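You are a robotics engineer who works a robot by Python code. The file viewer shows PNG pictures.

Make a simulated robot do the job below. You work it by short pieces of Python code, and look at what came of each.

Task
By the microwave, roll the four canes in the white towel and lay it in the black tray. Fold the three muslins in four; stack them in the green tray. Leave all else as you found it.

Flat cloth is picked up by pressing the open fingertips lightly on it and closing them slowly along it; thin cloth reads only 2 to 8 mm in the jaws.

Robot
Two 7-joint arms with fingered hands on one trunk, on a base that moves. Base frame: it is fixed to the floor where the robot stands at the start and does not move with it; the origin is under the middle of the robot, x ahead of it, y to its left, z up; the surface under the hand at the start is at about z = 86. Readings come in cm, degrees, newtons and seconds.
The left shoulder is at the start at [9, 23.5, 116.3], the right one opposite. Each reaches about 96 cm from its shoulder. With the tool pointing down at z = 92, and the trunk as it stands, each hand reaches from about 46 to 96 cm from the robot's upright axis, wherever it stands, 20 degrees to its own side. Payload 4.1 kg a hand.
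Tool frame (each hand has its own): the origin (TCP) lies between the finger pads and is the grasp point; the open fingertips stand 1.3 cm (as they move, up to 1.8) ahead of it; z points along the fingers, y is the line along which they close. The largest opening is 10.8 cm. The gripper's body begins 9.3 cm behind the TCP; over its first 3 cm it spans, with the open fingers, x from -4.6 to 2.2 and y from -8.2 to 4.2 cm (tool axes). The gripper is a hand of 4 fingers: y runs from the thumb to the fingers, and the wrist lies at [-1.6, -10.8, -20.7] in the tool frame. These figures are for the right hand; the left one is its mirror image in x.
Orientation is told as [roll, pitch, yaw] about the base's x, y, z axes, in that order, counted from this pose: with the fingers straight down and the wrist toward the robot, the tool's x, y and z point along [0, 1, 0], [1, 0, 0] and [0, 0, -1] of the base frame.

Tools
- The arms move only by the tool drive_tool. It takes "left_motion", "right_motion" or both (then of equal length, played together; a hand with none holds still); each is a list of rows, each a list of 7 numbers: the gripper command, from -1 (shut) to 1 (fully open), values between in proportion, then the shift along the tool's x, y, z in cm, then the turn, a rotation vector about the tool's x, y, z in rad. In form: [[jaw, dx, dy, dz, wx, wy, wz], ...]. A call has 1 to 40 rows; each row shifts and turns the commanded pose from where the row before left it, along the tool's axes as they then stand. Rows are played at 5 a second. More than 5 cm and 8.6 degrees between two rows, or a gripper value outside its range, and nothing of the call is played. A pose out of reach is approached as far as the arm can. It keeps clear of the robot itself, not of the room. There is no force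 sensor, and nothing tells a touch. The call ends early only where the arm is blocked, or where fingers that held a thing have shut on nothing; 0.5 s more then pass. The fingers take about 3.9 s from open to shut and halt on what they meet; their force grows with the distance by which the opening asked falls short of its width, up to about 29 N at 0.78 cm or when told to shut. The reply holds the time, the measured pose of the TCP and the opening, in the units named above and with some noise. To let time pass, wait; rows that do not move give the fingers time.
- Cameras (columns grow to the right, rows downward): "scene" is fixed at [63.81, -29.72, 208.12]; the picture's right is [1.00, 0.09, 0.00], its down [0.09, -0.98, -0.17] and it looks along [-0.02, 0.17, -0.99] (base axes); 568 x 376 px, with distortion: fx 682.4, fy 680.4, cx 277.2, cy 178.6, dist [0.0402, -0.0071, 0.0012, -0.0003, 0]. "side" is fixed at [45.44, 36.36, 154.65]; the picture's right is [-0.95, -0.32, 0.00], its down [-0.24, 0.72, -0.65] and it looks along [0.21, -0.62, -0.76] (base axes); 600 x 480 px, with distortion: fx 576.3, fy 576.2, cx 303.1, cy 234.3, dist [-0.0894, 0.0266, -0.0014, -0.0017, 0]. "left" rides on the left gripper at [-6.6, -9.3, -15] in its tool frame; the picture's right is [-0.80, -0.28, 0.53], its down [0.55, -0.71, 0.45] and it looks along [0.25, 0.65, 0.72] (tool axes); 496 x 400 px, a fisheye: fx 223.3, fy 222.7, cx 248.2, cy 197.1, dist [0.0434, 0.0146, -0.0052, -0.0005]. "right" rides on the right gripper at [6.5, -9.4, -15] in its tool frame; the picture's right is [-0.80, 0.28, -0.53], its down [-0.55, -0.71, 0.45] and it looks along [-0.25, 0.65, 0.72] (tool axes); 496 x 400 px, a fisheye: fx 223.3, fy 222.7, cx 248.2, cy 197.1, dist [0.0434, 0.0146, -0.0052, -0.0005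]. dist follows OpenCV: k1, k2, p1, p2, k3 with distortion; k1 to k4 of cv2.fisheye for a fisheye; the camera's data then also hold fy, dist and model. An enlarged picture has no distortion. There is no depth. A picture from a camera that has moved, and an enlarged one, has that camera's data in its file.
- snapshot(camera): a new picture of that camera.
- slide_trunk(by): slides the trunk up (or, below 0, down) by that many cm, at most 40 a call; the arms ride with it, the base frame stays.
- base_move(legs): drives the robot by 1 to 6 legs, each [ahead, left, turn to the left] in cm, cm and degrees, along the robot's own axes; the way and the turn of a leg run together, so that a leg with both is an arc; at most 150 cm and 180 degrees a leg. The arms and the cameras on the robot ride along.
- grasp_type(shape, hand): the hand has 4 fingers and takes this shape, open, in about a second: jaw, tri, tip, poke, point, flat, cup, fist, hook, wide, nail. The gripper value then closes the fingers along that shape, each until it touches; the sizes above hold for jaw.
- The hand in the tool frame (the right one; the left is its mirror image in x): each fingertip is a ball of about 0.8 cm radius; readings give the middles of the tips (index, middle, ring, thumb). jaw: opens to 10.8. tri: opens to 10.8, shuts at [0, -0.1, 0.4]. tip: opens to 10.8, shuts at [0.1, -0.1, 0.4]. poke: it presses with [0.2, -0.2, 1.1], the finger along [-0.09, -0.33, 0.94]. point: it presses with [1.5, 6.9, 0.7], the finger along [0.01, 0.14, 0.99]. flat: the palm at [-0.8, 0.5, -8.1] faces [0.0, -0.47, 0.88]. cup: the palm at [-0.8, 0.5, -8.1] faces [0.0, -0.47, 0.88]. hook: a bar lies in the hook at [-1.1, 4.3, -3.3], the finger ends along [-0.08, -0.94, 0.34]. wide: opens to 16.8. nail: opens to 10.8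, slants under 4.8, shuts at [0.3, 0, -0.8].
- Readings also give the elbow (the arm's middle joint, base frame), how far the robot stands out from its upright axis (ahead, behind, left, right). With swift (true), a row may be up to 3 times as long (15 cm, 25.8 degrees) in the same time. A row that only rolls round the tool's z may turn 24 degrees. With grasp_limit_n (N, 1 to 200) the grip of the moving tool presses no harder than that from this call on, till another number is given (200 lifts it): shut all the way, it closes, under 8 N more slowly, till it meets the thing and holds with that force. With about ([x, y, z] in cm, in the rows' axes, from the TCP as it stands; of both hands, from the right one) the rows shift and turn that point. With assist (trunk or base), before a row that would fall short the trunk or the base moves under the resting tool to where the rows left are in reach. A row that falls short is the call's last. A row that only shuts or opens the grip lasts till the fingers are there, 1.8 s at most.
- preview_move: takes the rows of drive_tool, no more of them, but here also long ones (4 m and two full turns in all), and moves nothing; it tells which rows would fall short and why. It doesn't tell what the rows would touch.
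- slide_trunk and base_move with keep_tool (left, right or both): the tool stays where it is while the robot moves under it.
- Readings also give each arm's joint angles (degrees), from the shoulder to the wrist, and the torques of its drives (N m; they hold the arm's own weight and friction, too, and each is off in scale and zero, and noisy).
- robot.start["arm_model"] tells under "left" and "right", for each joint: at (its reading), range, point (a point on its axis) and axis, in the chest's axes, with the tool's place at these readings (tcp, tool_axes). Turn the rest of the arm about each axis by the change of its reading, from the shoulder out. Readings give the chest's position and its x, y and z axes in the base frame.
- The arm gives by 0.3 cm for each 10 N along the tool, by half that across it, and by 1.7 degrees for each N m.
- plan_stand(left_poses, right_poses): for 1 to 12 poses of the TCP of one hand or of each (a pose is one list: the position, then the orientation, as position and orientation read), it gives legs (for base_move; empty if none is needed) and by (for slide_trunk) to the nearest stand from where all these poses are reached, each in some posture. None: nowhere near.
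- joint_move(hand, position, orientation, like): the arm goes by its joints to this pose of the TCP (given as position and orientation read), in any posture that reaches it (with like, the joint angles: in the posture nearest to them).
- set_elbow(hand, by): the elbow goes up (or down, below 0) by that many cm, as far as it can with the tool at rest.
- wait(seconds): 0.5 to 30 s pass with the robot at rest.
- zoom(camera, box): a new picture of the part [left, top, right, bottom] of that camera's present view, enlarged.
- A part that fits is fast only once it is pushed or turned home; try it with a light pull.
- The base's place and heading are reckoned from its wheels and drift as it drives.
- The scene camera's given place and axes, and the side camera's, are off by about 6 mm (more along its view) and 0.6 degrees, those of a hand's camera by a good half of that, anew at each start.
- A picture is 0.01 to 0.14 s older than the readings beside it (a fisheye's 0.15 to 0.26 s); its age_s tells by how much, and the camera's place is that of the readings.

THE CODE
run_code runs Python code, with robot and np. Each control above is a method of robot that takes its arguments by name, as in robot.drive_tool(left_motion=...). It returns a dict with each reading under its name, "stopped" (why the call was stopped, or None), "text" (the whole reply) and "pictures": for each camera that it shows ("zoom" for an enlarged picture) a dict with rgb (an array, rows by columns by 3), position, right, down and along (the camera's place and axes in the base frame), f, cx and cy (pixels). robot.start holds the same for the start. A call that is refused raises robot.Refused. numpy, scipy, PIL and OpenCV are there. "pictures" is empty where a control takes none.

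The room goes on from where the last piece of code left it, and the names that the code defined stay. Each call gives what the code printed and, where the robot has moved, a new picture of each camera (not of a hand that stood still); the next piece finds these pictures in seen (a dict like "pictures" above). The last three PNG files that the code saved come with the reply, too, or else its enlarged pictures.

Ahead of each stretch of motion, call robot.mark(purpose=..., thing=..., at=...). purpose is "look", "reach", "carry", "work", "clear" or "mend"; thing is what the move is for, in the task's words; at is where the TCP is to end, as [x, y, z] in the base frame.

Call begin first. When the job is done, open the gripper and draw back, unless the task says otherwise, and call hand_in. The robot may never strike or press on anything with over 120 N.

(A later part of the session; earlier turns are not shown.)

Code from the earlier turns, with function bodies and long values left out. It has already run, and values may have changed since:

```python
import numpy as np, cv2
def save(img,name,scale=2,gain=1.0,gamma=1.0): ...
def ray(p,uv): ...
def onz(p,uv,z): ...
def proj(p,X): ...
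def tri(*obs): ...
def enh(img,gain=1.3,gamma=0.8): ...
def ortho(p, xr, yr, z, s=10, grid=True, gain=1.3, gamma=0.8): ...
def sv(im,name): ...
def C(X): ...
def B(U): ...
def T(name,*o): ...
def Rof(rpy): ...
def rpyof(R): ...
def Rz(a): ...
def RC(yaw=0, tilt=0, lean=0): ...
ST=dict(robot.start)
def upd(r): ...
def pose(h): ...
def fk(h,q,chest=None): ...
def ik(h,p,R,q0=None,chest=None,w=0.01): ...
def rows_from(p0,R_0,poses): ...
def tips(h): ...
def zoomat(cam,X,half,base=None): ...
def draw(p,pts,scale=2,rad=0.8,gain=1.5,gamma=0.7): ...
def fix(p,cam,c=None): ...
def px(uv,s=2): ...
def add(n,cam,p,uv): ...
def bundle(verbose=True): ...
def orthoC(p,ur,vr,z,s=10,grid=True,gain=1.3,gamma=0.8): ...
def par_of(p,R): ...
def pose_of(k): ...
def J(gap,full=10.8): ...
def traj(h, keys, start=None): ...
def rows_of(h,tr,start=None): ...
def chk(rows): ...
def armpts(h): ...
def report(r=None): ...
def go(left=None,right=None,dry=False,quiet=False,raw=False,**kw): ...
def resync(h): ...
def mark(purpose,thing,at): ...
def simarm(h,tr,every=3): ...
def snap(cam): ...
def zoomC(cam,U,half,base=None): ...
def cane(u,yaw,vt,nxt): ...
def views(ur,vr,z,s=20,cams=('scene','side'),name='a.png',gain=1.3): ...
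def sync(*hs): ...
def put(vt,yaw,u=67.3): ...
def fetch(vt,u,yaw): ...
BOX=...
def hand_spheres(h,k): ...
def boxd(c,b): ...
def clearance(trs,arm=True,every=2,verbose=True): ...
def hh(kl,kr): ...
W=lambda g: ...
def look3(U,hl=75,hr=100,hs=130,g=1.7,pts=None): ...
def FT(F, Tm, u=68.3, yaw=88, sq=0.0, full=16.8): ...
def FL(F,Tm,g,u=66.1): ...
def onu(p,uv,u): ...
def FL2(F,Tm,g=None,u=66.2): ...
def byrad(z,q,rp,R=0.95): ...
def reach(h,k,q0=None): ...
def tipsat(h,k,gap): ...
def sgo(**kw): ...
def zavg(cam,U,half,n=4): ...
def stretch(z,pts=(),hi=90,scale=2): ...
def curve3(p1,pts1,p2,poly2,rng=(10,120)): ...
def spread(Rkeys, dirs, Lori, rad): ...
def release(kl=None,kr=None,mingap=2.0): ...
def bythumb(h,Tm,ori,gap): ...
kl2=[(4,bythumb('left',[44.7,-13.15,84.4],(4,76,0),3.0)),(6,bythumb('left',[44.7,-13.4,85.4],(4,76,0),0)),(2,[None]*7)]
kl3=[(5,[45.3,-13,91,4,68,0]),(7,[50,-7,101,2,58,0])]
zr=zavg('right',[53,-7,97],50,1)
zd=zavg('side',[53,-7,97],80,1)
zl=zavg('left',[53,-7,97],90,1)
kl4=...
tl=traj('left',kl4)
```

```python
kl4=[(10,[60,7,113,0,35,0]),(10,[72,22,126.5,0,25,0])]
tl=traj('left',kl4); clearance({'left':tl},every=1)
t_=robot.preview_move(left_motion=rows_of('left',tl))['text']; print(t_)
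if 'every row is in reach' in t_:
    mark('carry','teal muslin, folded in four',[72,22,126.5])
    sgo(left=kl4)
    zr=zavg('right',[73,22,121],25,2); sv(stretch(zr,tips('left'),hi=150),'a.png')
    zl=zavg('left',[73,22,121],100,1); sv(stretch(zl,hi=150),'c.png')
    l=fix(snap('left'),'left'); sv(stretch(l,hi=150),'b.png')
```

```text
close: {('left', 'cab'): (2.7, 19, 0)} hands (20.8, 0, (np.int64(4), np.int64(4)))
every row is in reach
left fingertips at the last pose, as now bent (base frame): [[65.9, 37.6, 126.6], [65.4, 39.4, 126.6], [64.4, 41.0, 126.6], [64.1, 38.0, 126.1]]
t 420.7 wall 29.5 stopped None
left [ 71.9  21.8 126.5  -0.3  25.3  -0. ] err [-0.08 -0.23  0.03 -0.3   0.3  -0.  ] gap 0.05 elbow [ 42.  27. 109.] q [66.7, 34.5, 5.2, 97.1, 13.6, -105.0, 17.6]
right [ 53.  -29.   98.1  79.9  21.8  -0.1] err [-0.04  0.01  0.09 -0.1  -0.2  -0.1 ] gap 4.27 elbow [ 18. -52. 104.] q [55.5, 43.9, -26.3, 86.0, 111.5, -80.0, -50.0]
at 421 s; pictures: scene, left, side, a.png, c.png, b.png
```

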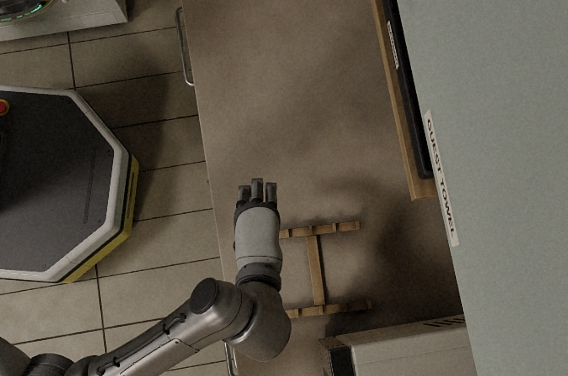

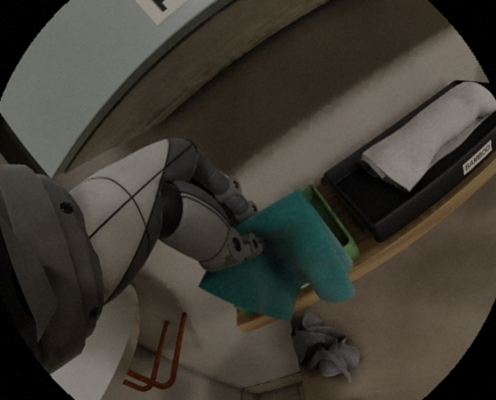

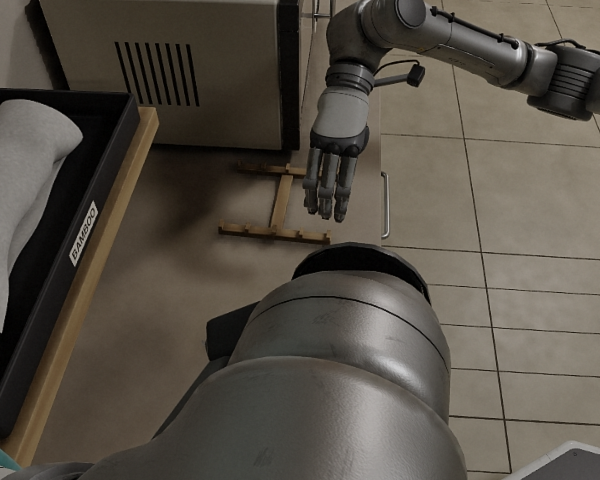

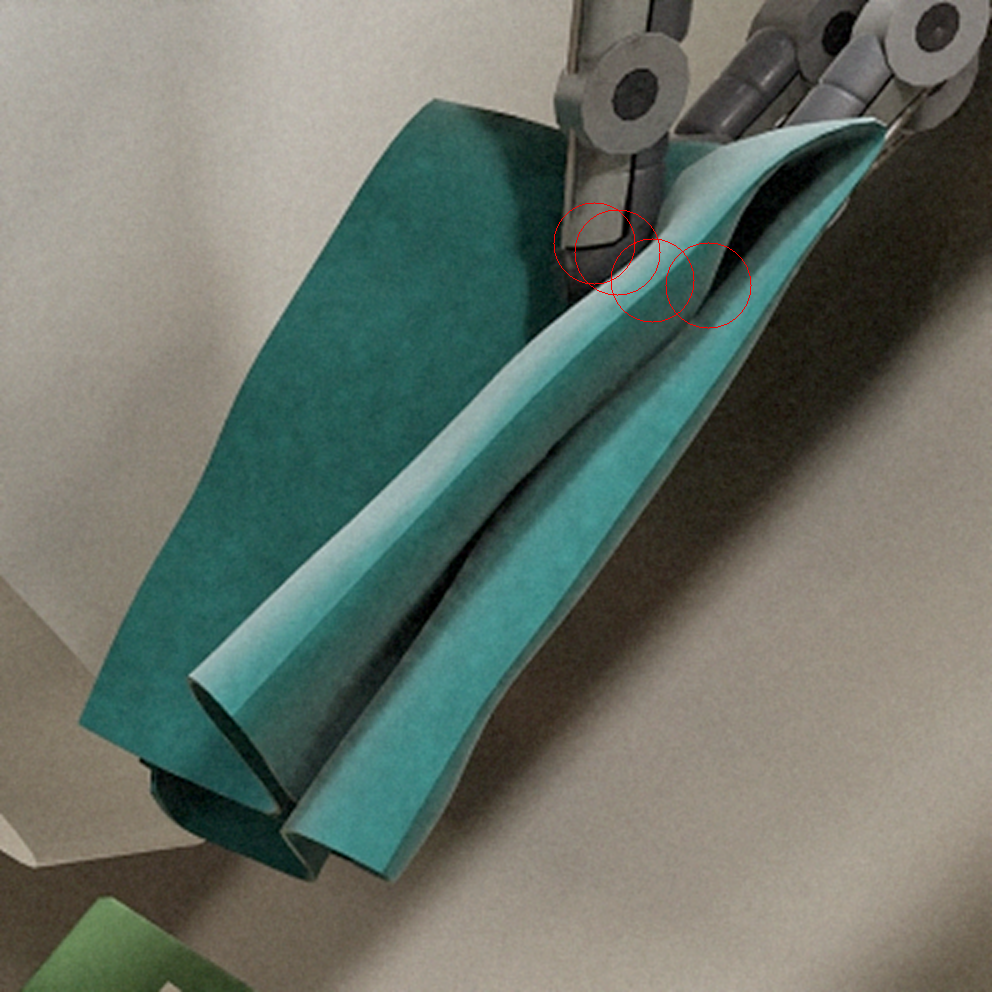

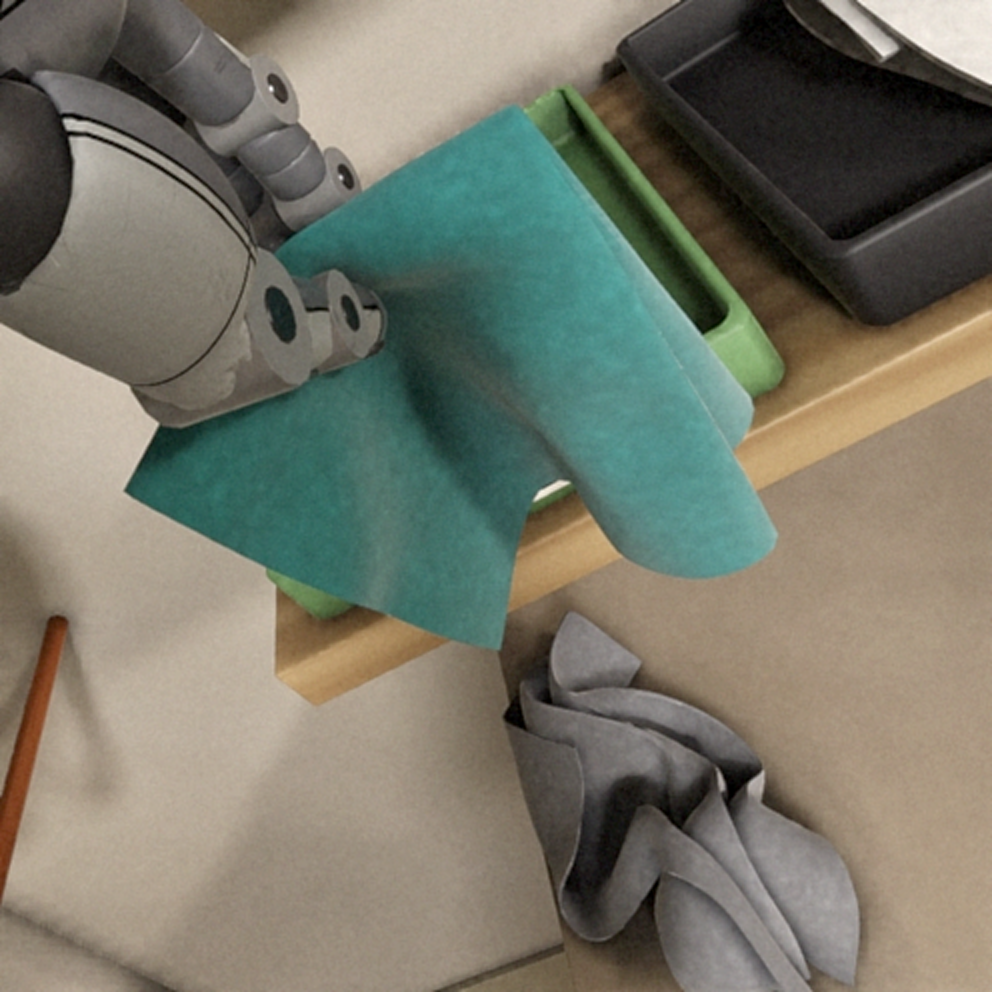

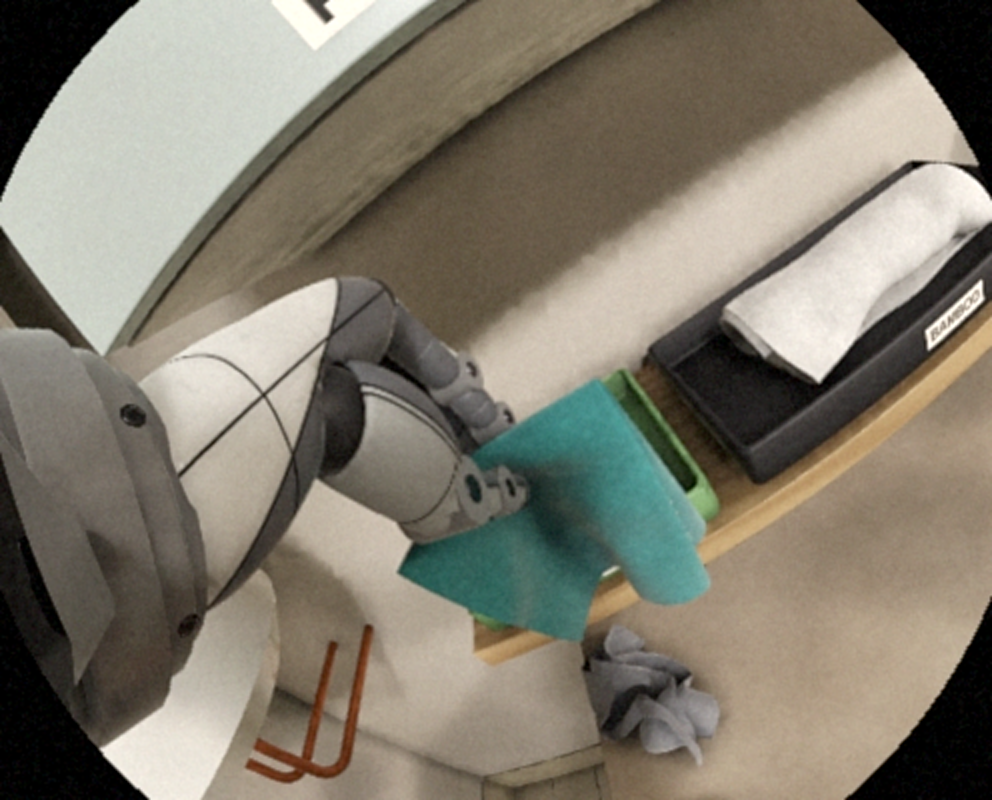

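```python
T('free corner',(zl,px([500,651])),(zr,px([79,721])))
T('bottom crease',(zl,px([776,540])),(zr,px([190,680])))
T('bottom crease b',(zl,px([660,574])),(zr,px([190,680])))
T('top crease',(zl,px([752,415])),(zr,px([392,880])))
T('top crease b',(zl,px([752,415])),(zr,px([285,830])))
T('valley',(zl,px([535,495])),(zr,px([280,812])))
T('spine left',(zl,px([125,490])),(zr,px([435,99])))
T('spine right',(zl,px([515,105])),(zr,px([880,120])))
for uv in [(560,86),(735,292),(268,572)]: print('green rim',C(onz(zl,px(uv),113.2)).round(1))
G1=zavg('left',[77,30,88],40,3); sv(stretch(G1,hi=150),'a.png')
G2=zavg('right',[77,30,88],22,3); sv(stretch(G2,hi=130),'b.png')
O2=zavg('right',[57,30,88],26,3); sv(stretch(O2,hi=150),'c.png')
```

```text
free corner [ 62.38  40.61 114.87] ctr [ 70.22  24.68 114.87] [0.04, 0.04]
bottom crease [ 62.71  32.66 116.01] ctr [ 68.66  16.88 116.01] [0.42, 0.42]
bottom crease b [ 62.81  35.41 116.15] ctr [ 69.41  19.53 116.15] [0.05, 0.05]
top crease [ 67.35  32.37 115.46] ctr [ 73.1   15.5  115.46] [0.29, 0.29]
top crease b [ 66.08  32.49 115.49] ctr [ 71.89  15.92 115.49] [0.73, 0.73]
valley [ 66.29  38.82 115.81] ctr [ 73.6   22.02 115.81] [0.19, 0.19]
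spine left [ 60.39  42.5  126.86] ctr [ 68.74  26.99 126.86] [0.11, 0.11]
spine right [ 65.21  32.3  128.27] ctr [ 71.    15.94 128.27] [0.07, 0.07]
green rim [[ 98.   14.5 113.2]]
green rim [[ 79.1  13.9 113.2]]
green rim [[ 78.   34.3 113.2]]
at 421 s; pictures: a.png, b.png, c.png
```

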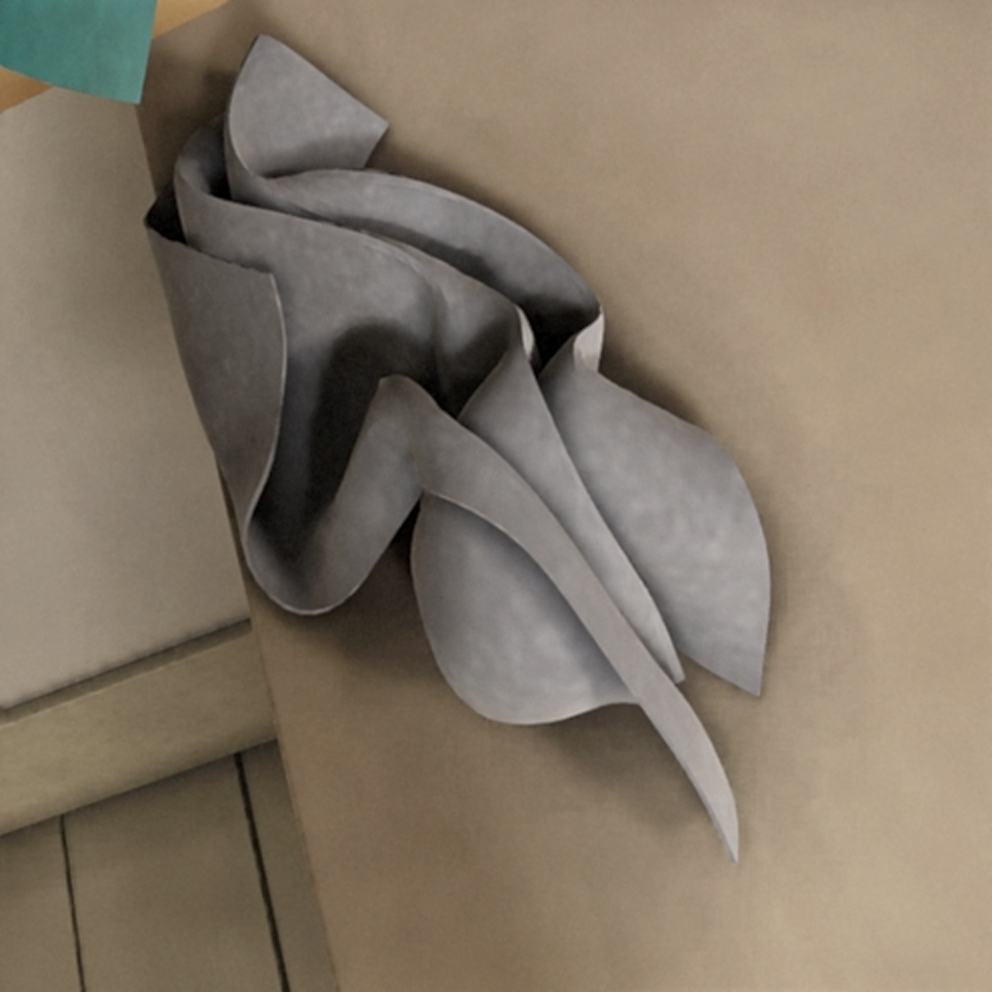

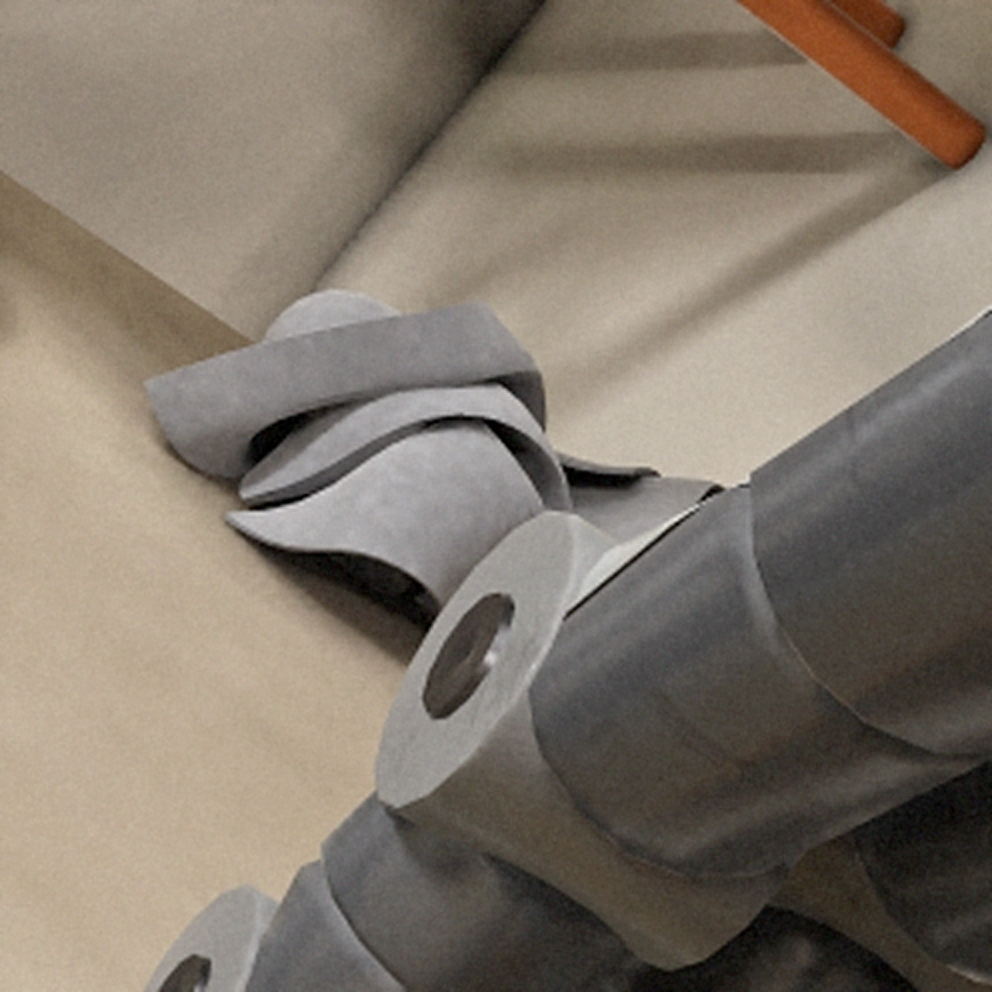

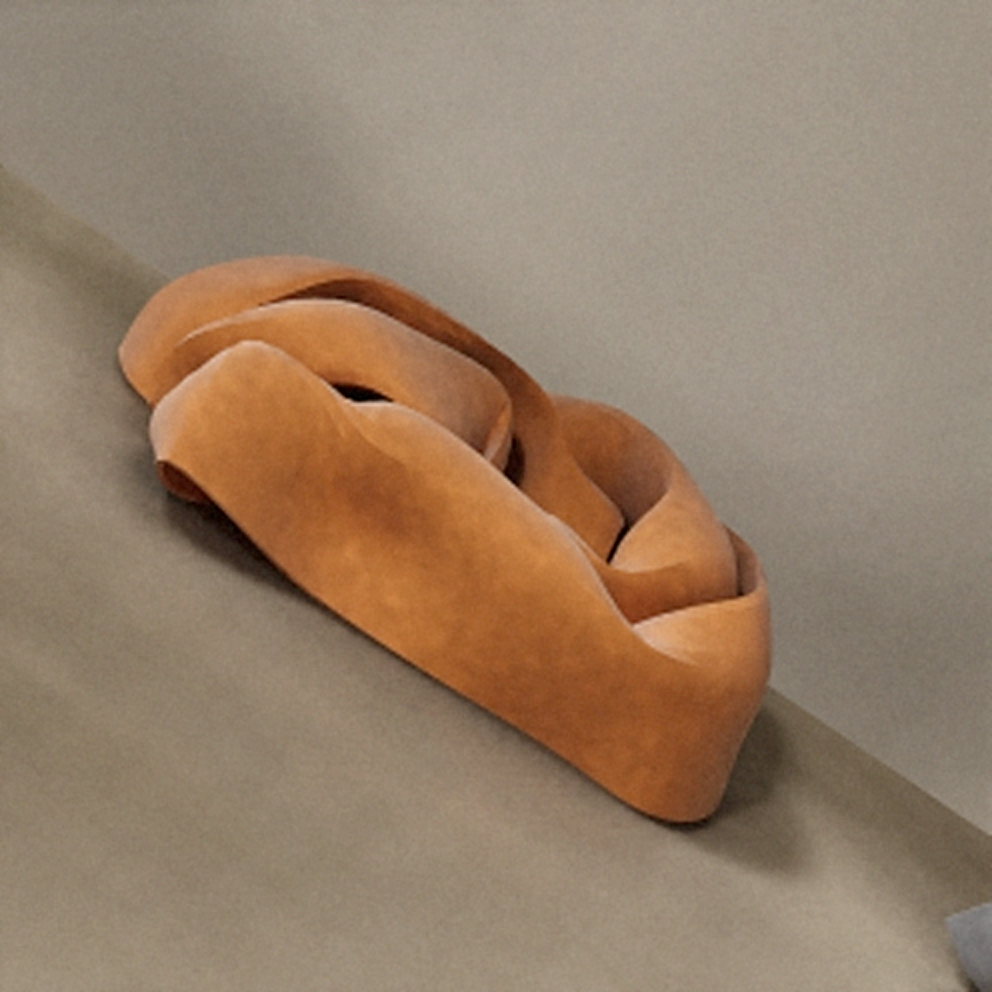

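```python
kl5=[(5,[77,24.7,122,0,29,0]),(7,[86.3,24.8,119.3,0,30,0])]
kl6=[(4,[89.6,24.8,116,0,24,0]),(4,[90.7,24.8,113.2,0,15,0])]
tl=traj('left',kl5+kl6); clearance({'left':tl},every=1); simarm('left',tl,5)
t_=robot.preview_move(left_motion=rows_of('left',tl))['text']; print(t_)
if 'every row is in reach' in t_:
    mark('carry','teal muslin, folded in four',[86.3,24.8,119.3])
    sgo(left=kl5)
    zr=zavg('right',[84,24,116],25,2); sv(stretch(zr,tips('left'),hi=130),'a.png')
    zl=zavg('left',[85,24,114],125,1); sv(stretch(zl,hi=150),'c.png')
```

```text
close: {('left', 'cab'): (3.0, 0, 0)} hands (46.4, 19, (np.int64(12), np.int64(4)))
0 [ 72.  22. 126.   0.  25.   0.] e 0.0 wrist [ 54.  24. 140.] elbow [ 42.  27. 108.] [  66.   35.    5.   96.   13. -103.   18.]
5 [ 78.  25. 122.   0.  29.   0.] e 0.0 wrist [ 59.  26. 134.] elbow [ 41.  28. 105.] [ 61.  35.   6.  89.  13. -88.  15.]
10 [ 85.  25. 120.   0.  30.   0.] e 0.0 wrist [ 65.  26. 132.] elbow [ 42.  27. 108.] [ 65.  35.   3.  72.  12. -74.  14.]
15 [ 90.  25. 116.   0.  24.   0.] e 0.0 wrist [ 71.  26. 130.] elbow [ 43.  25. 112.] [ 72.  34.  -0.  53.  15. -67.  12.]
19 [ 91.  25. 113.   0.  15.   0.] e 0.0 wrist [ 75.  26. 130.] elbow [ 44.  23. 118.] [ 81.  34.  -4.  32.  19. -65.   8.]
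every row is in reach
left fingertips at the last pose, as now bent (base frame): [[83.4, 44.7, 113.2], [82.9, 46.4, 113.2], [81.8, 48.1, 113.4], [81.7, 45.1, 112.9]]
t 423.6 wall 18.6 stopped None
left [ 86.3  24.6 119.5  -0.6  30.3   0.3] err [-0.   -0.21  0.16 -0.6   0.3   0.3 ] gap 0.05 elbow [ 42.  27. 108.] q [65.6, 34.5, 3.1, 70.5, 12.6, -72.6, 13.5]
right [ 53.  -29.   98.1  79.9  21.8  -0.1] err [-0.04  0.02  0.09 -0.1  -0.2  -0.1 ] gap 4.27 elbow [ 18. -52. 104.] q [55.5, 43.9, -26.3, 86.1, 111.5, -80.0, -50.0]
at 424 s; pictures: scene, left, side, a.png, c.png
```

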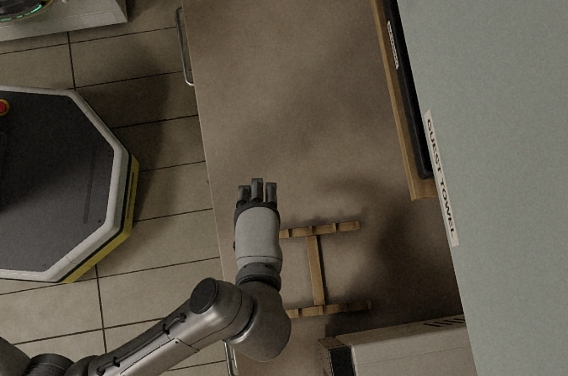

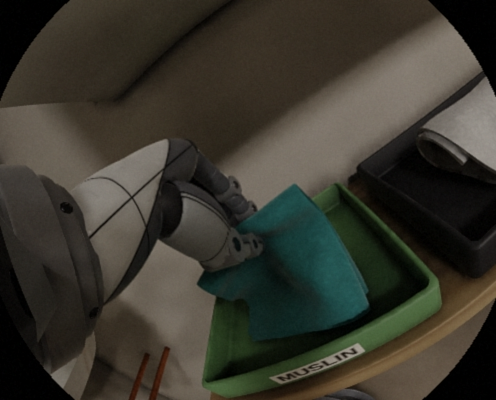

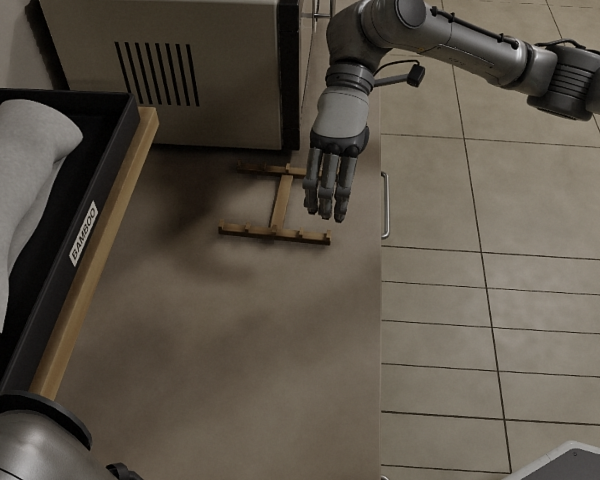

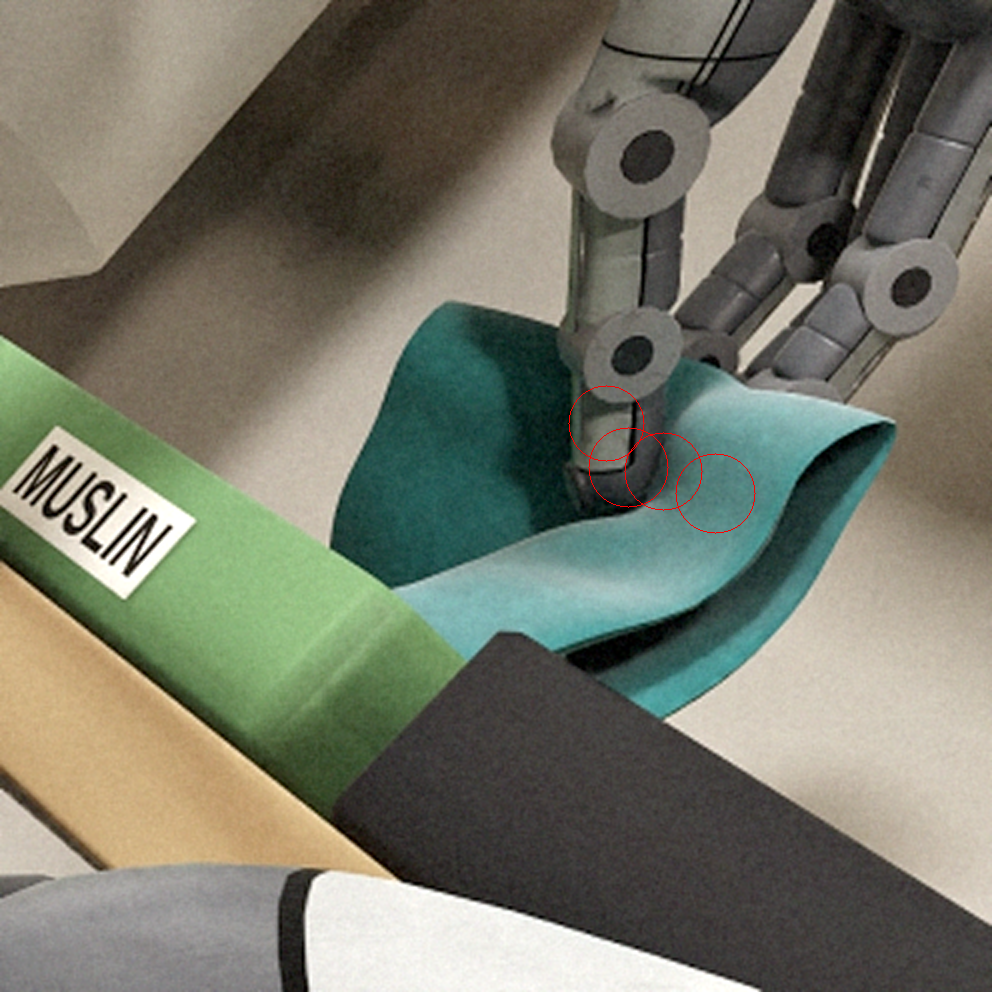

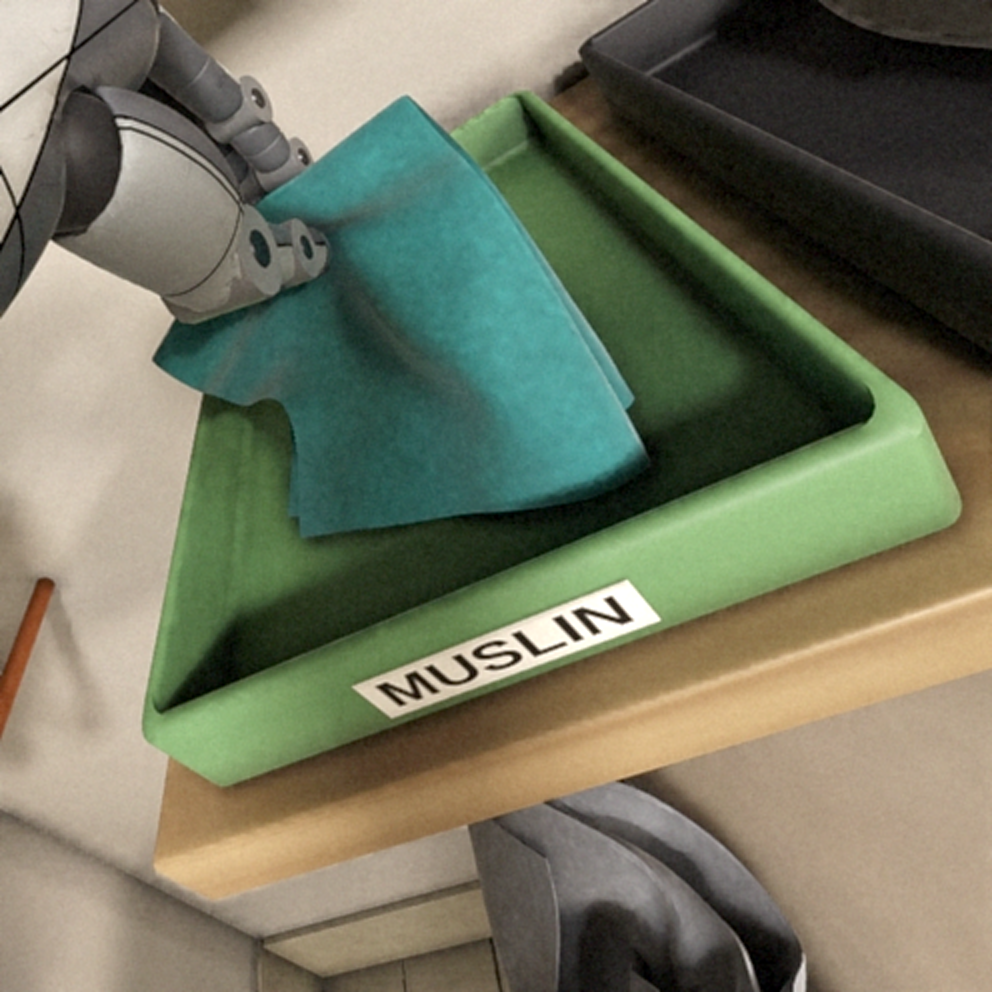

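```python
for uv,z in [((300,535),110.9),((470,515),111.2),((650,465),112),((633,400),111.2)]: print(uv,C(onz(zl,px(uv),z)).round(1))
for uv in [(520,92),(918,415),(145,712)]: print('green rim',C(onz(zl,px(uv),113.2)).round(1))
print('floor corner',C(onz(zl,px((528,148)),110.4)).round(1),C(onz(zl,px((528,148)),110.9)).round(1))
kl6=[(4,[89.7,25.0,116.2,0,24,0]),(4,[91.2,25.1,113.4,0,15,0])]
mark('carry','teal muslin, folded in four',[91.2,25.1,113.4])
sgo(left=kl6)
zl=zavg('left',[87,24,112],150,1); sv(stretch(zl,hi=150),'c.png')
```

```text
(300, 535) [[ 82.8  30.6 110.9]]
(470, 515) [[ 80.8  24.1 111.2]]
(650, 465) [[ 79.7  18.9 112. ]]
(633, 400) [[ 81.9  18.4 111.2]]
green rim [[ 98.   14.3 113.2]]
green rim [[ 77.9  14.  113.2]]
green rim [[ 78.2  34.5 113.2]]
floor corner [[ 97.5  15.6 110.4]] [[ 96.7  15.7 110.9]]
t 425.9 wall 16.2 stopped None
left [ 91.4  24.9 113.7  -0.3  15.2  -0. ] err [ 0.21 -0.17  0.26 -0.3   0.2  -0.  ] gap 0.05 elbow [ 43.  23. 119.] q [82.9, 34.7, -4.2, 29.4, 19.4, -63.4, 6.8]
right [ 53.  -29.   98.1  79.9  21.8  -0.1] err [-0.04  0.01  0.09 -0.1  -0.2  -0.1 ] gap 4.27 elbow [ 18. -52. 104.] q [55.5, 43.9, -26.3, 86.1, 111.5, -80.0, -50.0]
at 426 s; pictures: scene, left, side, c.png
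```

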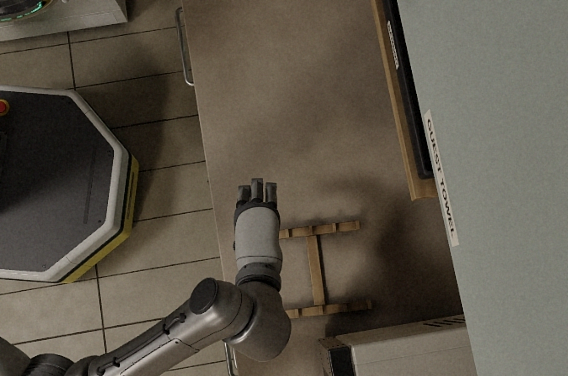

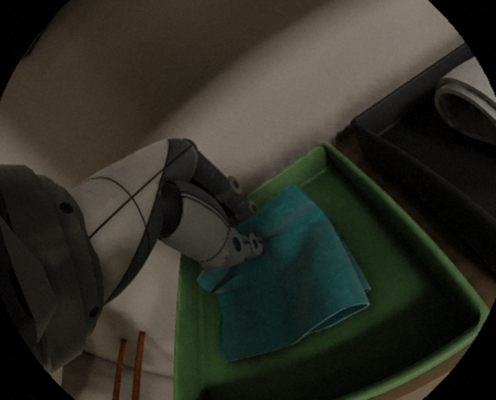

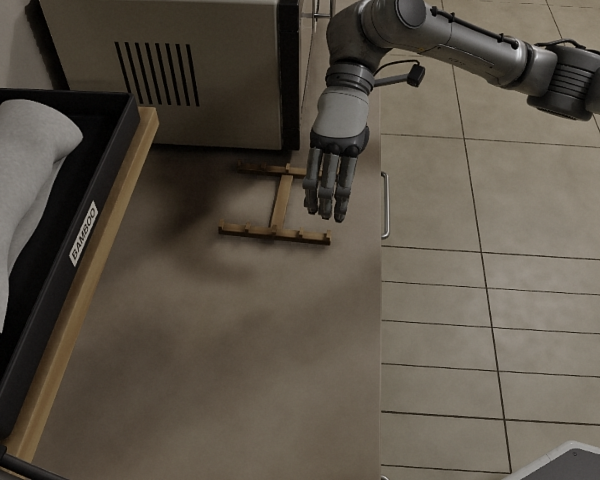

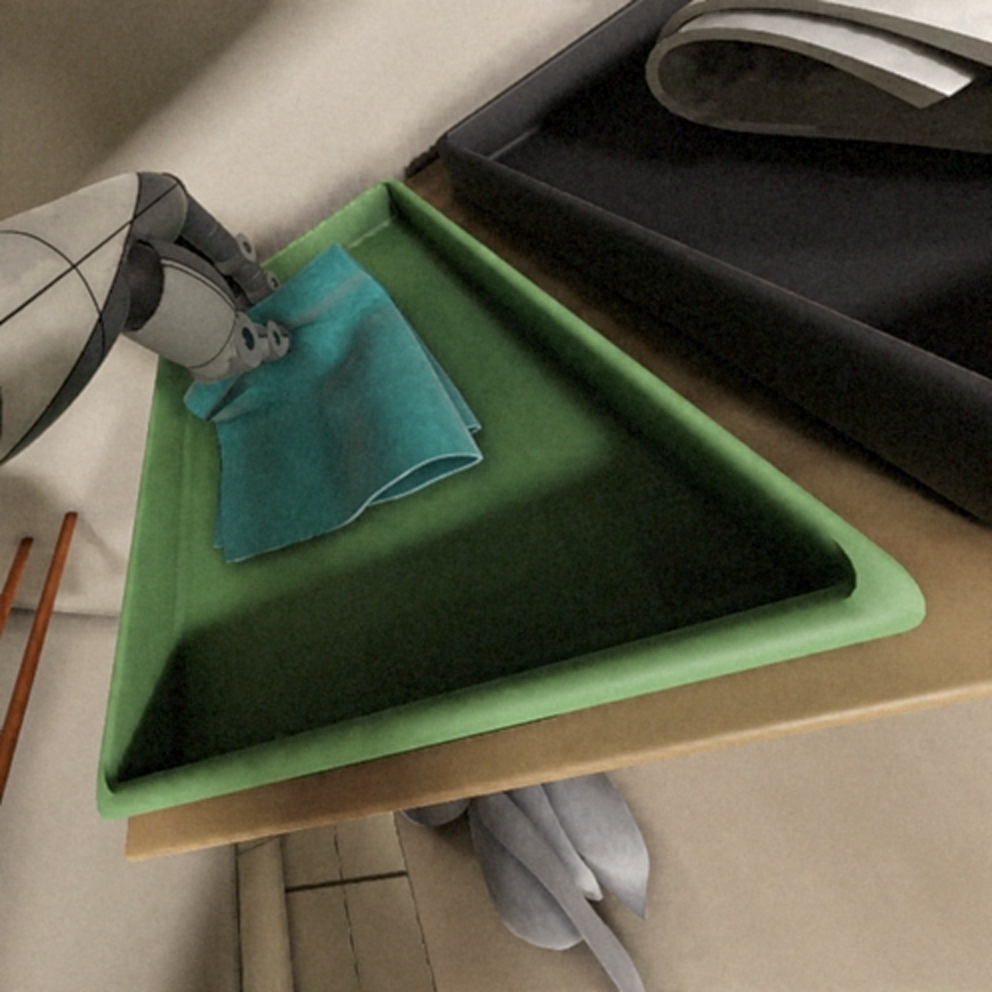

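```python
for uv,z in [((228,560),111.1),((215,545),110.8),((365,507),111.5),((482,460),112),((481,430),111.2)]: print(uv,C(onz(zl,px(uv),z)).round(1))
for uv in [(390,182),(920,600),(105,800)]: print('green rim',C(onz(zl,px(uv),113.2)).round(1))
print('floor corner',C(onz(zl,px((390,222)),110.4)).round(1),C(onz(zl,px((390,222)),110.9)).round(1))
print(C(tips('left')).round(1))
```

```text
(228, 560) [[ 82.9  30.5 111.1]]
(215, 545) [[ 83.7  31.5 110.8]]
(365, 507) [[ 82.5  23.5 111.5]]
(482, 460) [[ 82.3  19.  112. ]]
(481, 430) [[ 83.4  18.4 111.2]]
green rim [[ 97.4  14.3 113.2]]
green rim [[ 77.7  14.1 113.2]]
green rim [[ 77.7  34.  113.2]]
floor corner [[ 97.5  15.5 110.4]] [[ 96.9  15.6 110.9]]
[[ 92.3  24.  113.4]
 [ 92.2  25.8 113.4]
 [ 91.6  27.8 113.7]
 [ 90.7  24.7 113.2]]
at 426 s; pictures: none, as the robot has not moved
```

```python
T('grey raised',(G1,px([737,860])),(G2,px([143,383])))
T('grey second',(G1,px([760,696])),(G2,px([224,517])))
curve3(G1,[(738,820),(715,750),(680,685),(620,612),(560,535),(490,450)],G2,[(143,383),(260,343),(400,315),(470,301),(490,312)],rng=(30,70))
curve3(G1,[(715,820),(690,770),(640,705),(570,705),(520,723)],G2,[(143,383),(160,430),(195,470),(240,478)],rng=(30,70))
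kl7=[(5,[92.3,25.1,113.5,0,19,0,J(2.6)]),(3,[93,25.1,113.9,0,22,0,J(3)])]
kl8=[(5,[92.5,25.1,118.5,0,33,0,J(3)]),(6,[80,25,121,0,35,0,J(3.5)])]
tl=traj('left',kl7+kl8); clearance({'left':tl},every=1)
t_=robot.preview_move(left_motion=rows_of('left',tl))['text']; print(t_)
if 'every row is in reach' in t_:
    mark('clear','teal muslin, folded in four',[80,25,121])
    if release(kl=kl7,mingap=1.8):
        sgo(left=kl8)
        zl=zavg('left',[88,24,112],85,2); sv(stretch(zl,hi=150),'c.png')
        G3=zavg('left',[73,28,88],45,2); sv(stretch(G3,hi=150),'a.png')
```

```text
grey raised [59.61 42.37 87.01] ctr [67.95 27.05 87.01] [0.11, 0.11]
grey second [62.42 41.25 86.16] ctr [70.41 25.29 86.16] [0.08, 0.08]
(738, 820) [68.3 26.4 88.2] px err 0.1
(715, 750) [69.  26.  89.5] px err 0.3
(680, 685) [69.8 25.9 90.4] px err 0.7
(620, 612) [70.9 26.4 91.2] px err 0.3
(560, 535) [72.1 26.8 92.2] px err 0.3
(490, 450) [73.9 27.6 92.3] px err 23.4
(715, 820) [68.9 27.3 86.3] px err 0.1
(690, 770) [69.8 27.5 86. ] px err 0.3
(640, 705) [71.  28.  86.1] px err 0.2
(570, 705) [71.5 29.8 85.4] px err 0.2
(520, 723) [71.7 31.4 84.8] px err 0.4
close: {('left', 'cab'): (3.1, 0, 9)} hands (46.2, 0, (np.int64(12), np.int64(4)))
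every row is in reach
left fingertips at the last pose, as now bent (base frame): [[72.9, 42.4, 121.3], [72.4, 44.1, 121.2], [71.4, 45.8, 121.3], [71.4, 42.8, 120.4]]
{'left': 2.95}
t 432.0 wall 4.5 stopped None
left [ 8.000e+01  2.480e+01  1.212e+02 -1.000e-01  3.490e+01 -1.000e-01] err [-0.02 -0.22  0.18 -0.1  -0.1  -0.1 ] gap 3.43 elbow [ 40.  29. 104.] q [58.1, 35.2, 4.9, 89.9, 11.8, -80.1, 17.2]
right [ 53.  -29.   98.1  79.9  21.8  -0.1] err [-0.03  0.03  0.09 -0.1  -0.2  -0.1 ] gap 4.27 elbow [ 18. -52. 104.] q [55.5, 43.9, -26.3, 86.0, 111.5, -80.0, -50.0]
at 432 s; pictures: scene, left, side, c.png, a.png
```

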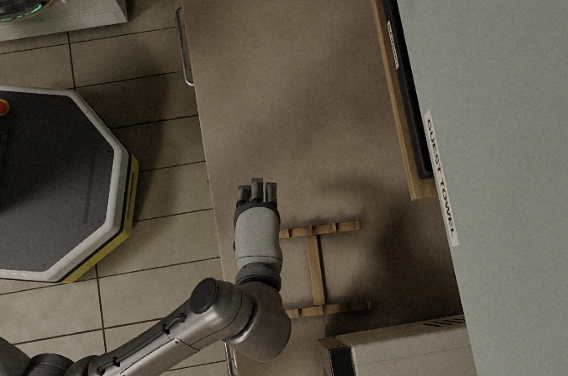

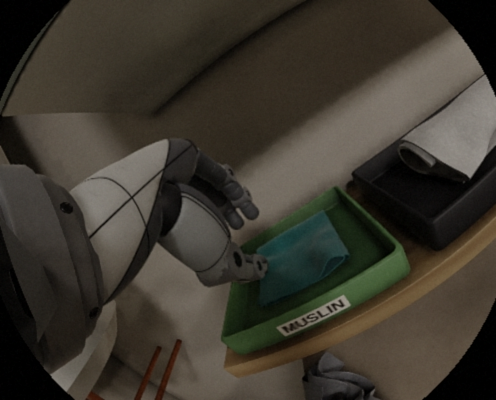

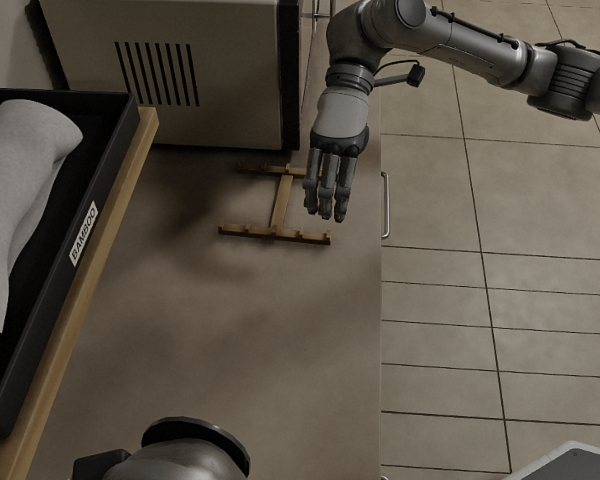

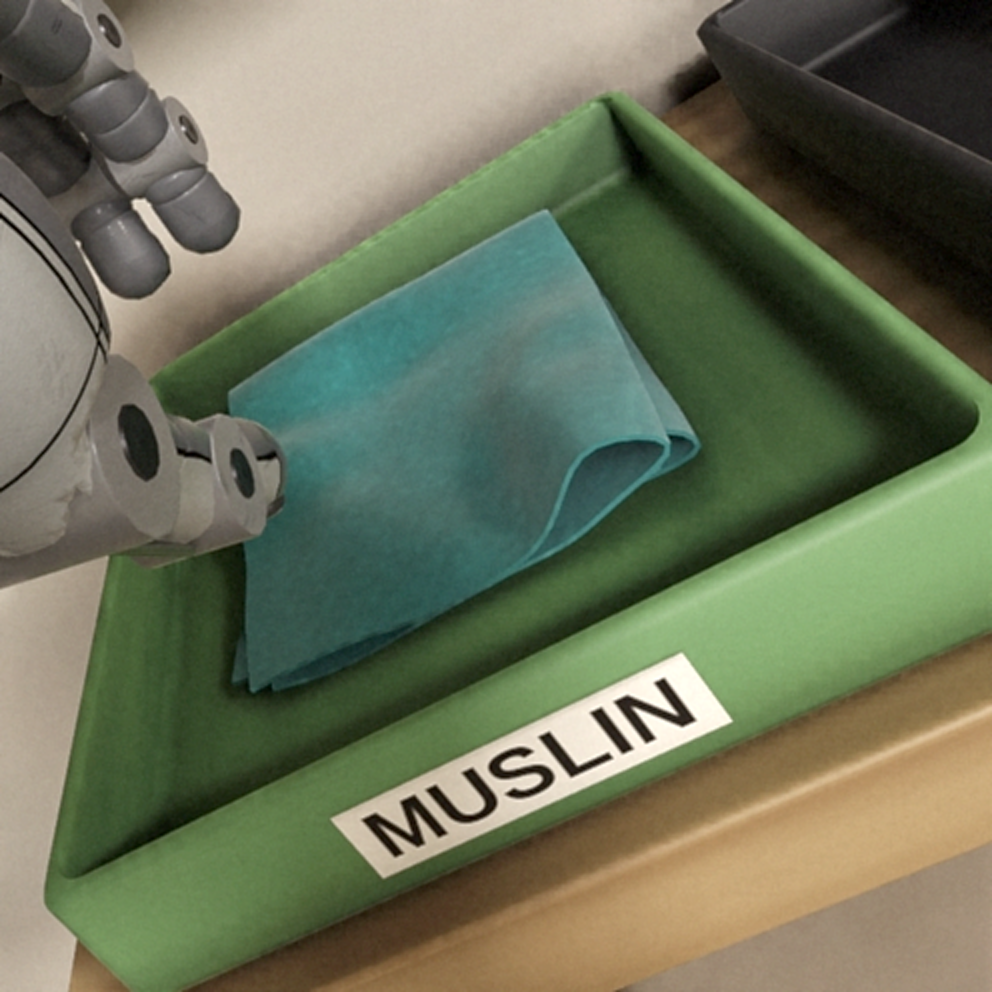

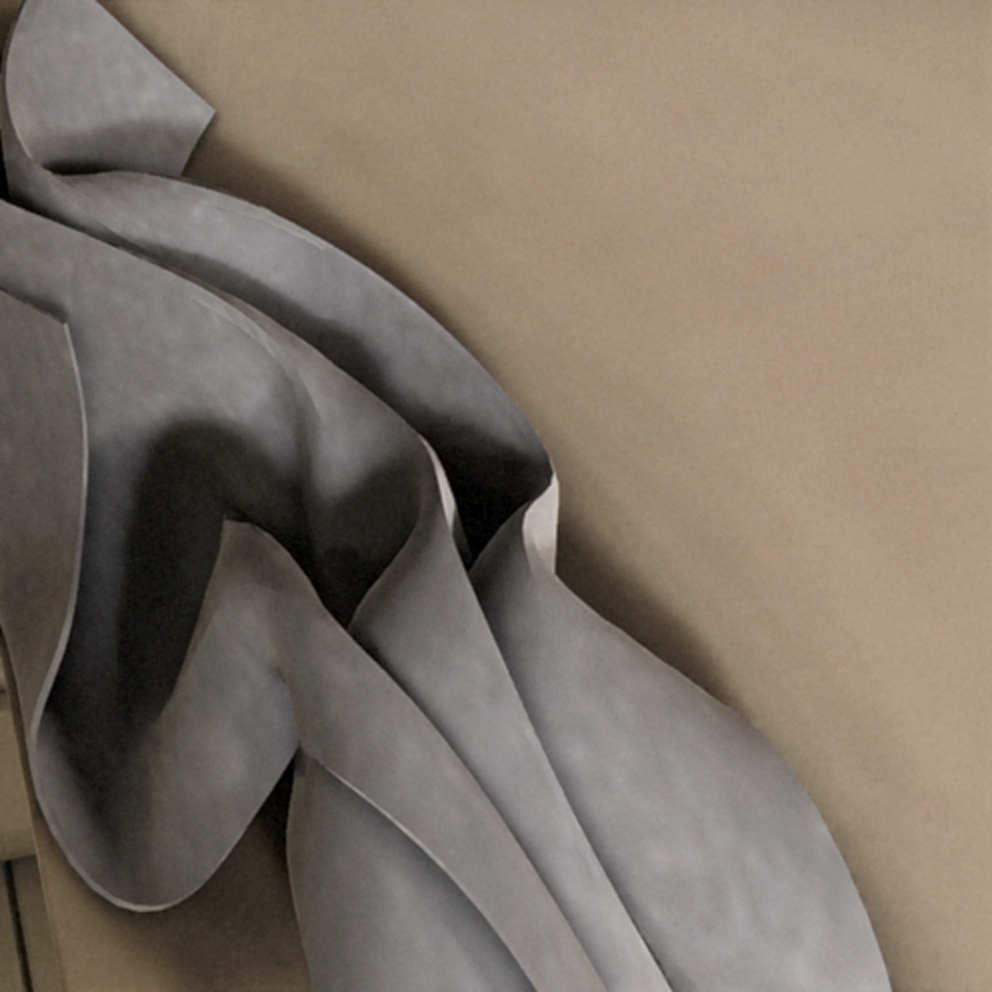

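```python
for uv,z in [((232,685),110.7),((700,445),111.2),((548,210),112),((228,392),111.8),((275,690),111)]: print('teal',uv,C(onz(zl,px(uv),z)).round(1))
print('top edge'); curve3(G1,[(715,820),(690,770),(640,705),(600,645),(560,590),(500,528),(425,490)],G2,[(143,383),(260,343),(400,315),(470,301),(490,312)],rng=(30,70))
print('lower edge'); curve3(G1,[(738,820),(730,785),(715,750),(700,720)],G2,[(143,383),(160,430),(195,470),(240,478)],rng=(30,70))
T('mid ridge tip',(G1,px([683,680])),(G2,px([240,497])))
print(C(G1['position']),C(G2['position']))
```

```text
teal (232, 685) [[ 83.9  31.6 110.7]]
teal (700, 445) [[ 83.3  18.4 111.2]]
teal (548, 210) [[ 95.2  18.2 112. ]]
teal (228, 392) [[ 96.3  31.4 111.8]]
teal (275, 690) [[ 82.7  30.  111. ]]
top edge
(715, 820) [68.4 26.9 88. ] px err 0.1
(690, 770) [69.  26.8 88.8] px err 0.4
(640, 705) [69.9 27.1 89.7] px err 0.7
(600, 645) [70.8 27.2 90.5] px err 0.1
(560, 590) [71.6 27.5 91.2] px err 0.1
(500, 528) [72.6 28.1 91.9] px err 0.3
(425, 490) [73.9 29.7 91.6] px err 2.5
lower edge
(738, 820) [68.7 26.8 86.4] px err 0.2
(730, 785) [69.3 26.7 86.3] px err 0.4
(715, 750) [69.9 26.7 86.2] px err 0.3
(700, 720) [70.3 26.7 86.4] px err 0.1
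mid ridge tip [62.65 42.87 86.2 ] ctr [71.02 26.81 86.2 ] [0.08, 0.08]
[ 56.29  15.28 136.29] [ 43.68 -41.93 108.43]
at 432 s; pictures: none, as the robot has not moved
```

```python
def tipsat(h,k,gap):
    p,R=pose_of(k); m=np.array([1 if h=='right' else -1,1,1]); g=gap/2+0.75
    t=np.array([[0.9,g,0.4],[-1,g,0.4],[-2.8,g,0],[0.1-0.8*gap/10.8,-g-0.1,0.3]])*m
    return C(p+t@R.T)
BOX['teal']=([82,18,110],[96.5,31.6,113])
for yaw in (60,80):
    k=[69.4,26.85,87.95,yaw,0,-20]
    print(tipsat('left',k,3).round(1).tolist())
    kl=[(8,[66,24,114,15,25,-5]),(9,[67,26.5,98,yaw-15,8,-15]),(7,k)]
    tl=traj('left',kl); simarm('left',tl,4); clearance({'left':tl},every=1)
    print(robot.preview_move(left_motion=rows_of('left',tl))['text'])
```

```text
[[71.4, 28.3, 87.9], [69.8, 29.2, 87.2], [68.2, 30.1, 87.0], [68.2, 24.8, 87.6]]
0 [ 79.  25. 121.   0.  35.  -0.] e 0.0 wrist [ 59.  26. 132.] elbow [ 40.  29. 103.] [ 57.  35.   5.  90.  11. -80.  18.]
4 [ 70.  24. 118.   7.  30.  -2.] e 0.0 wrist [ 51.  24. 130.] elbow [38. 29. 99.] [ 51.  31.   6. 108.   5. -98.  24.]
8 [ 66.  24. 113.  18.  23.  -6.] e 0.0 wrist [ 48.  22. 127.] elbow [37. 27. 96.] [  47.   27.    5.  114.   -2. -108.   30.]
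12 [ 66.  25. 105.  32.  15. -11.] e 0.0 wrist [ 50.  22. 122.] elbow [35. 26. 92.] [  43.   23.    5.  110.  -10. -109.   40.]
16 [ 67.  26.  98.  45.   8. -15.] e 0.0 wrist [ 53.  22. 116.] elbow [32. 24. 89.] [  38.   19.    7.  104.  -15. -106.   51.]
20 [ 69.  27.  91.  56.   2. -19.] e 0.0 wrist [ 55.  22. 109.] elbow [30. 23. 87.] [  36.   14.    9.   96.  -19. -100.   63.]
23 [ 69.  27.  88.  60.   0. -20.] e 0.0 wrist [ 57.  22. 107.] elbow [30. 22. 87.] [ 35.  13.  10.  92. -20. -97.  68.]
close: {('left', 'orange'): (2.9, 23, 11), ('left', 'grey'): (3.9, 23, 0)} hands (42.4, 12, (np.int64(10), np.int64(4)))
every row is in reach
left fingertips at the last pose, as now bent (base frame): [[62.9, 44.6, 88.0], [61.2, 45.1, 87.4], [59.5, 45.7, 87.0], [60.4, 40.0, 87.7]]
[[70.8, 28.9, 87.9], [69.0, 29.2, 87.2], [67.2, 29.5, 87.0], [69.0, 24.5, 87.6]]
0 [ 79.  25. 121.   0.  35.  -0.] e 0.0 wrist [ 59.  27. 132.] elbow [ 40.  29. 103.] [ 57.  35.   5.  90.  11. -80.  18.]
4 [ 70.  24. 118.   7.  30.  -2.] e 0.0 wrist [ 51.  24. 130.] elbow [38. 29. 99.] [ 51.  32.   6. 109.   6. -98.  23.]
8 [ 66.  24. 113.  19.  23.  -6.] e 0.0 wrist [ 48.  22. 127.] elbow [37. 27. 96.] [  47.   27.    4.  114.   -3. -108.   31.]
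12 [ 66.  25. 105.  43.  15. -11.] e 0.0 wrist [ 51.  19. 122.] elbow [36. 25. 93.] [  45.   22.    2.  106.  -19. -112.   48.]
16 [ 67.  26.  98.  65.   8. -15.] e 0.0 wrist [ 55.  17. 116.] elbow [34. 22. 90.] [  42.   17.    3.   96.  -28. -112.   67.]
20 [ 69.  27.  91.  76.   2. -19.] e 0.0 wrist [ 58.  18. 109.] elbow [32. 21. 89.] [  39.   13.    6.   88.  -30. -107.   81.]
23 [ 69.  27.  88.  80.   0. -20.] e 0.0 wrist [ 59.  18. 107.] elbow [31. 20. 88.] [  39.   12.    7.   84.  -30. -104.   87.]
close: {('left', 'orange'): (2.8, 23, 0), ('left', 'grey'): (3.7, 23, 11)} hands (39.8, 19, (np.int64(9), np.int64(4)))
every row is in reach
left fingertips at the last pose, as now bent (base frame): [[62.1, 45.0, 88.0], [60.4, 44.9, 87.4], [58.5, 44.9, 87.0], [61.3, 39.9, 87.7]]
at 432 s; pictures: scene, side
```

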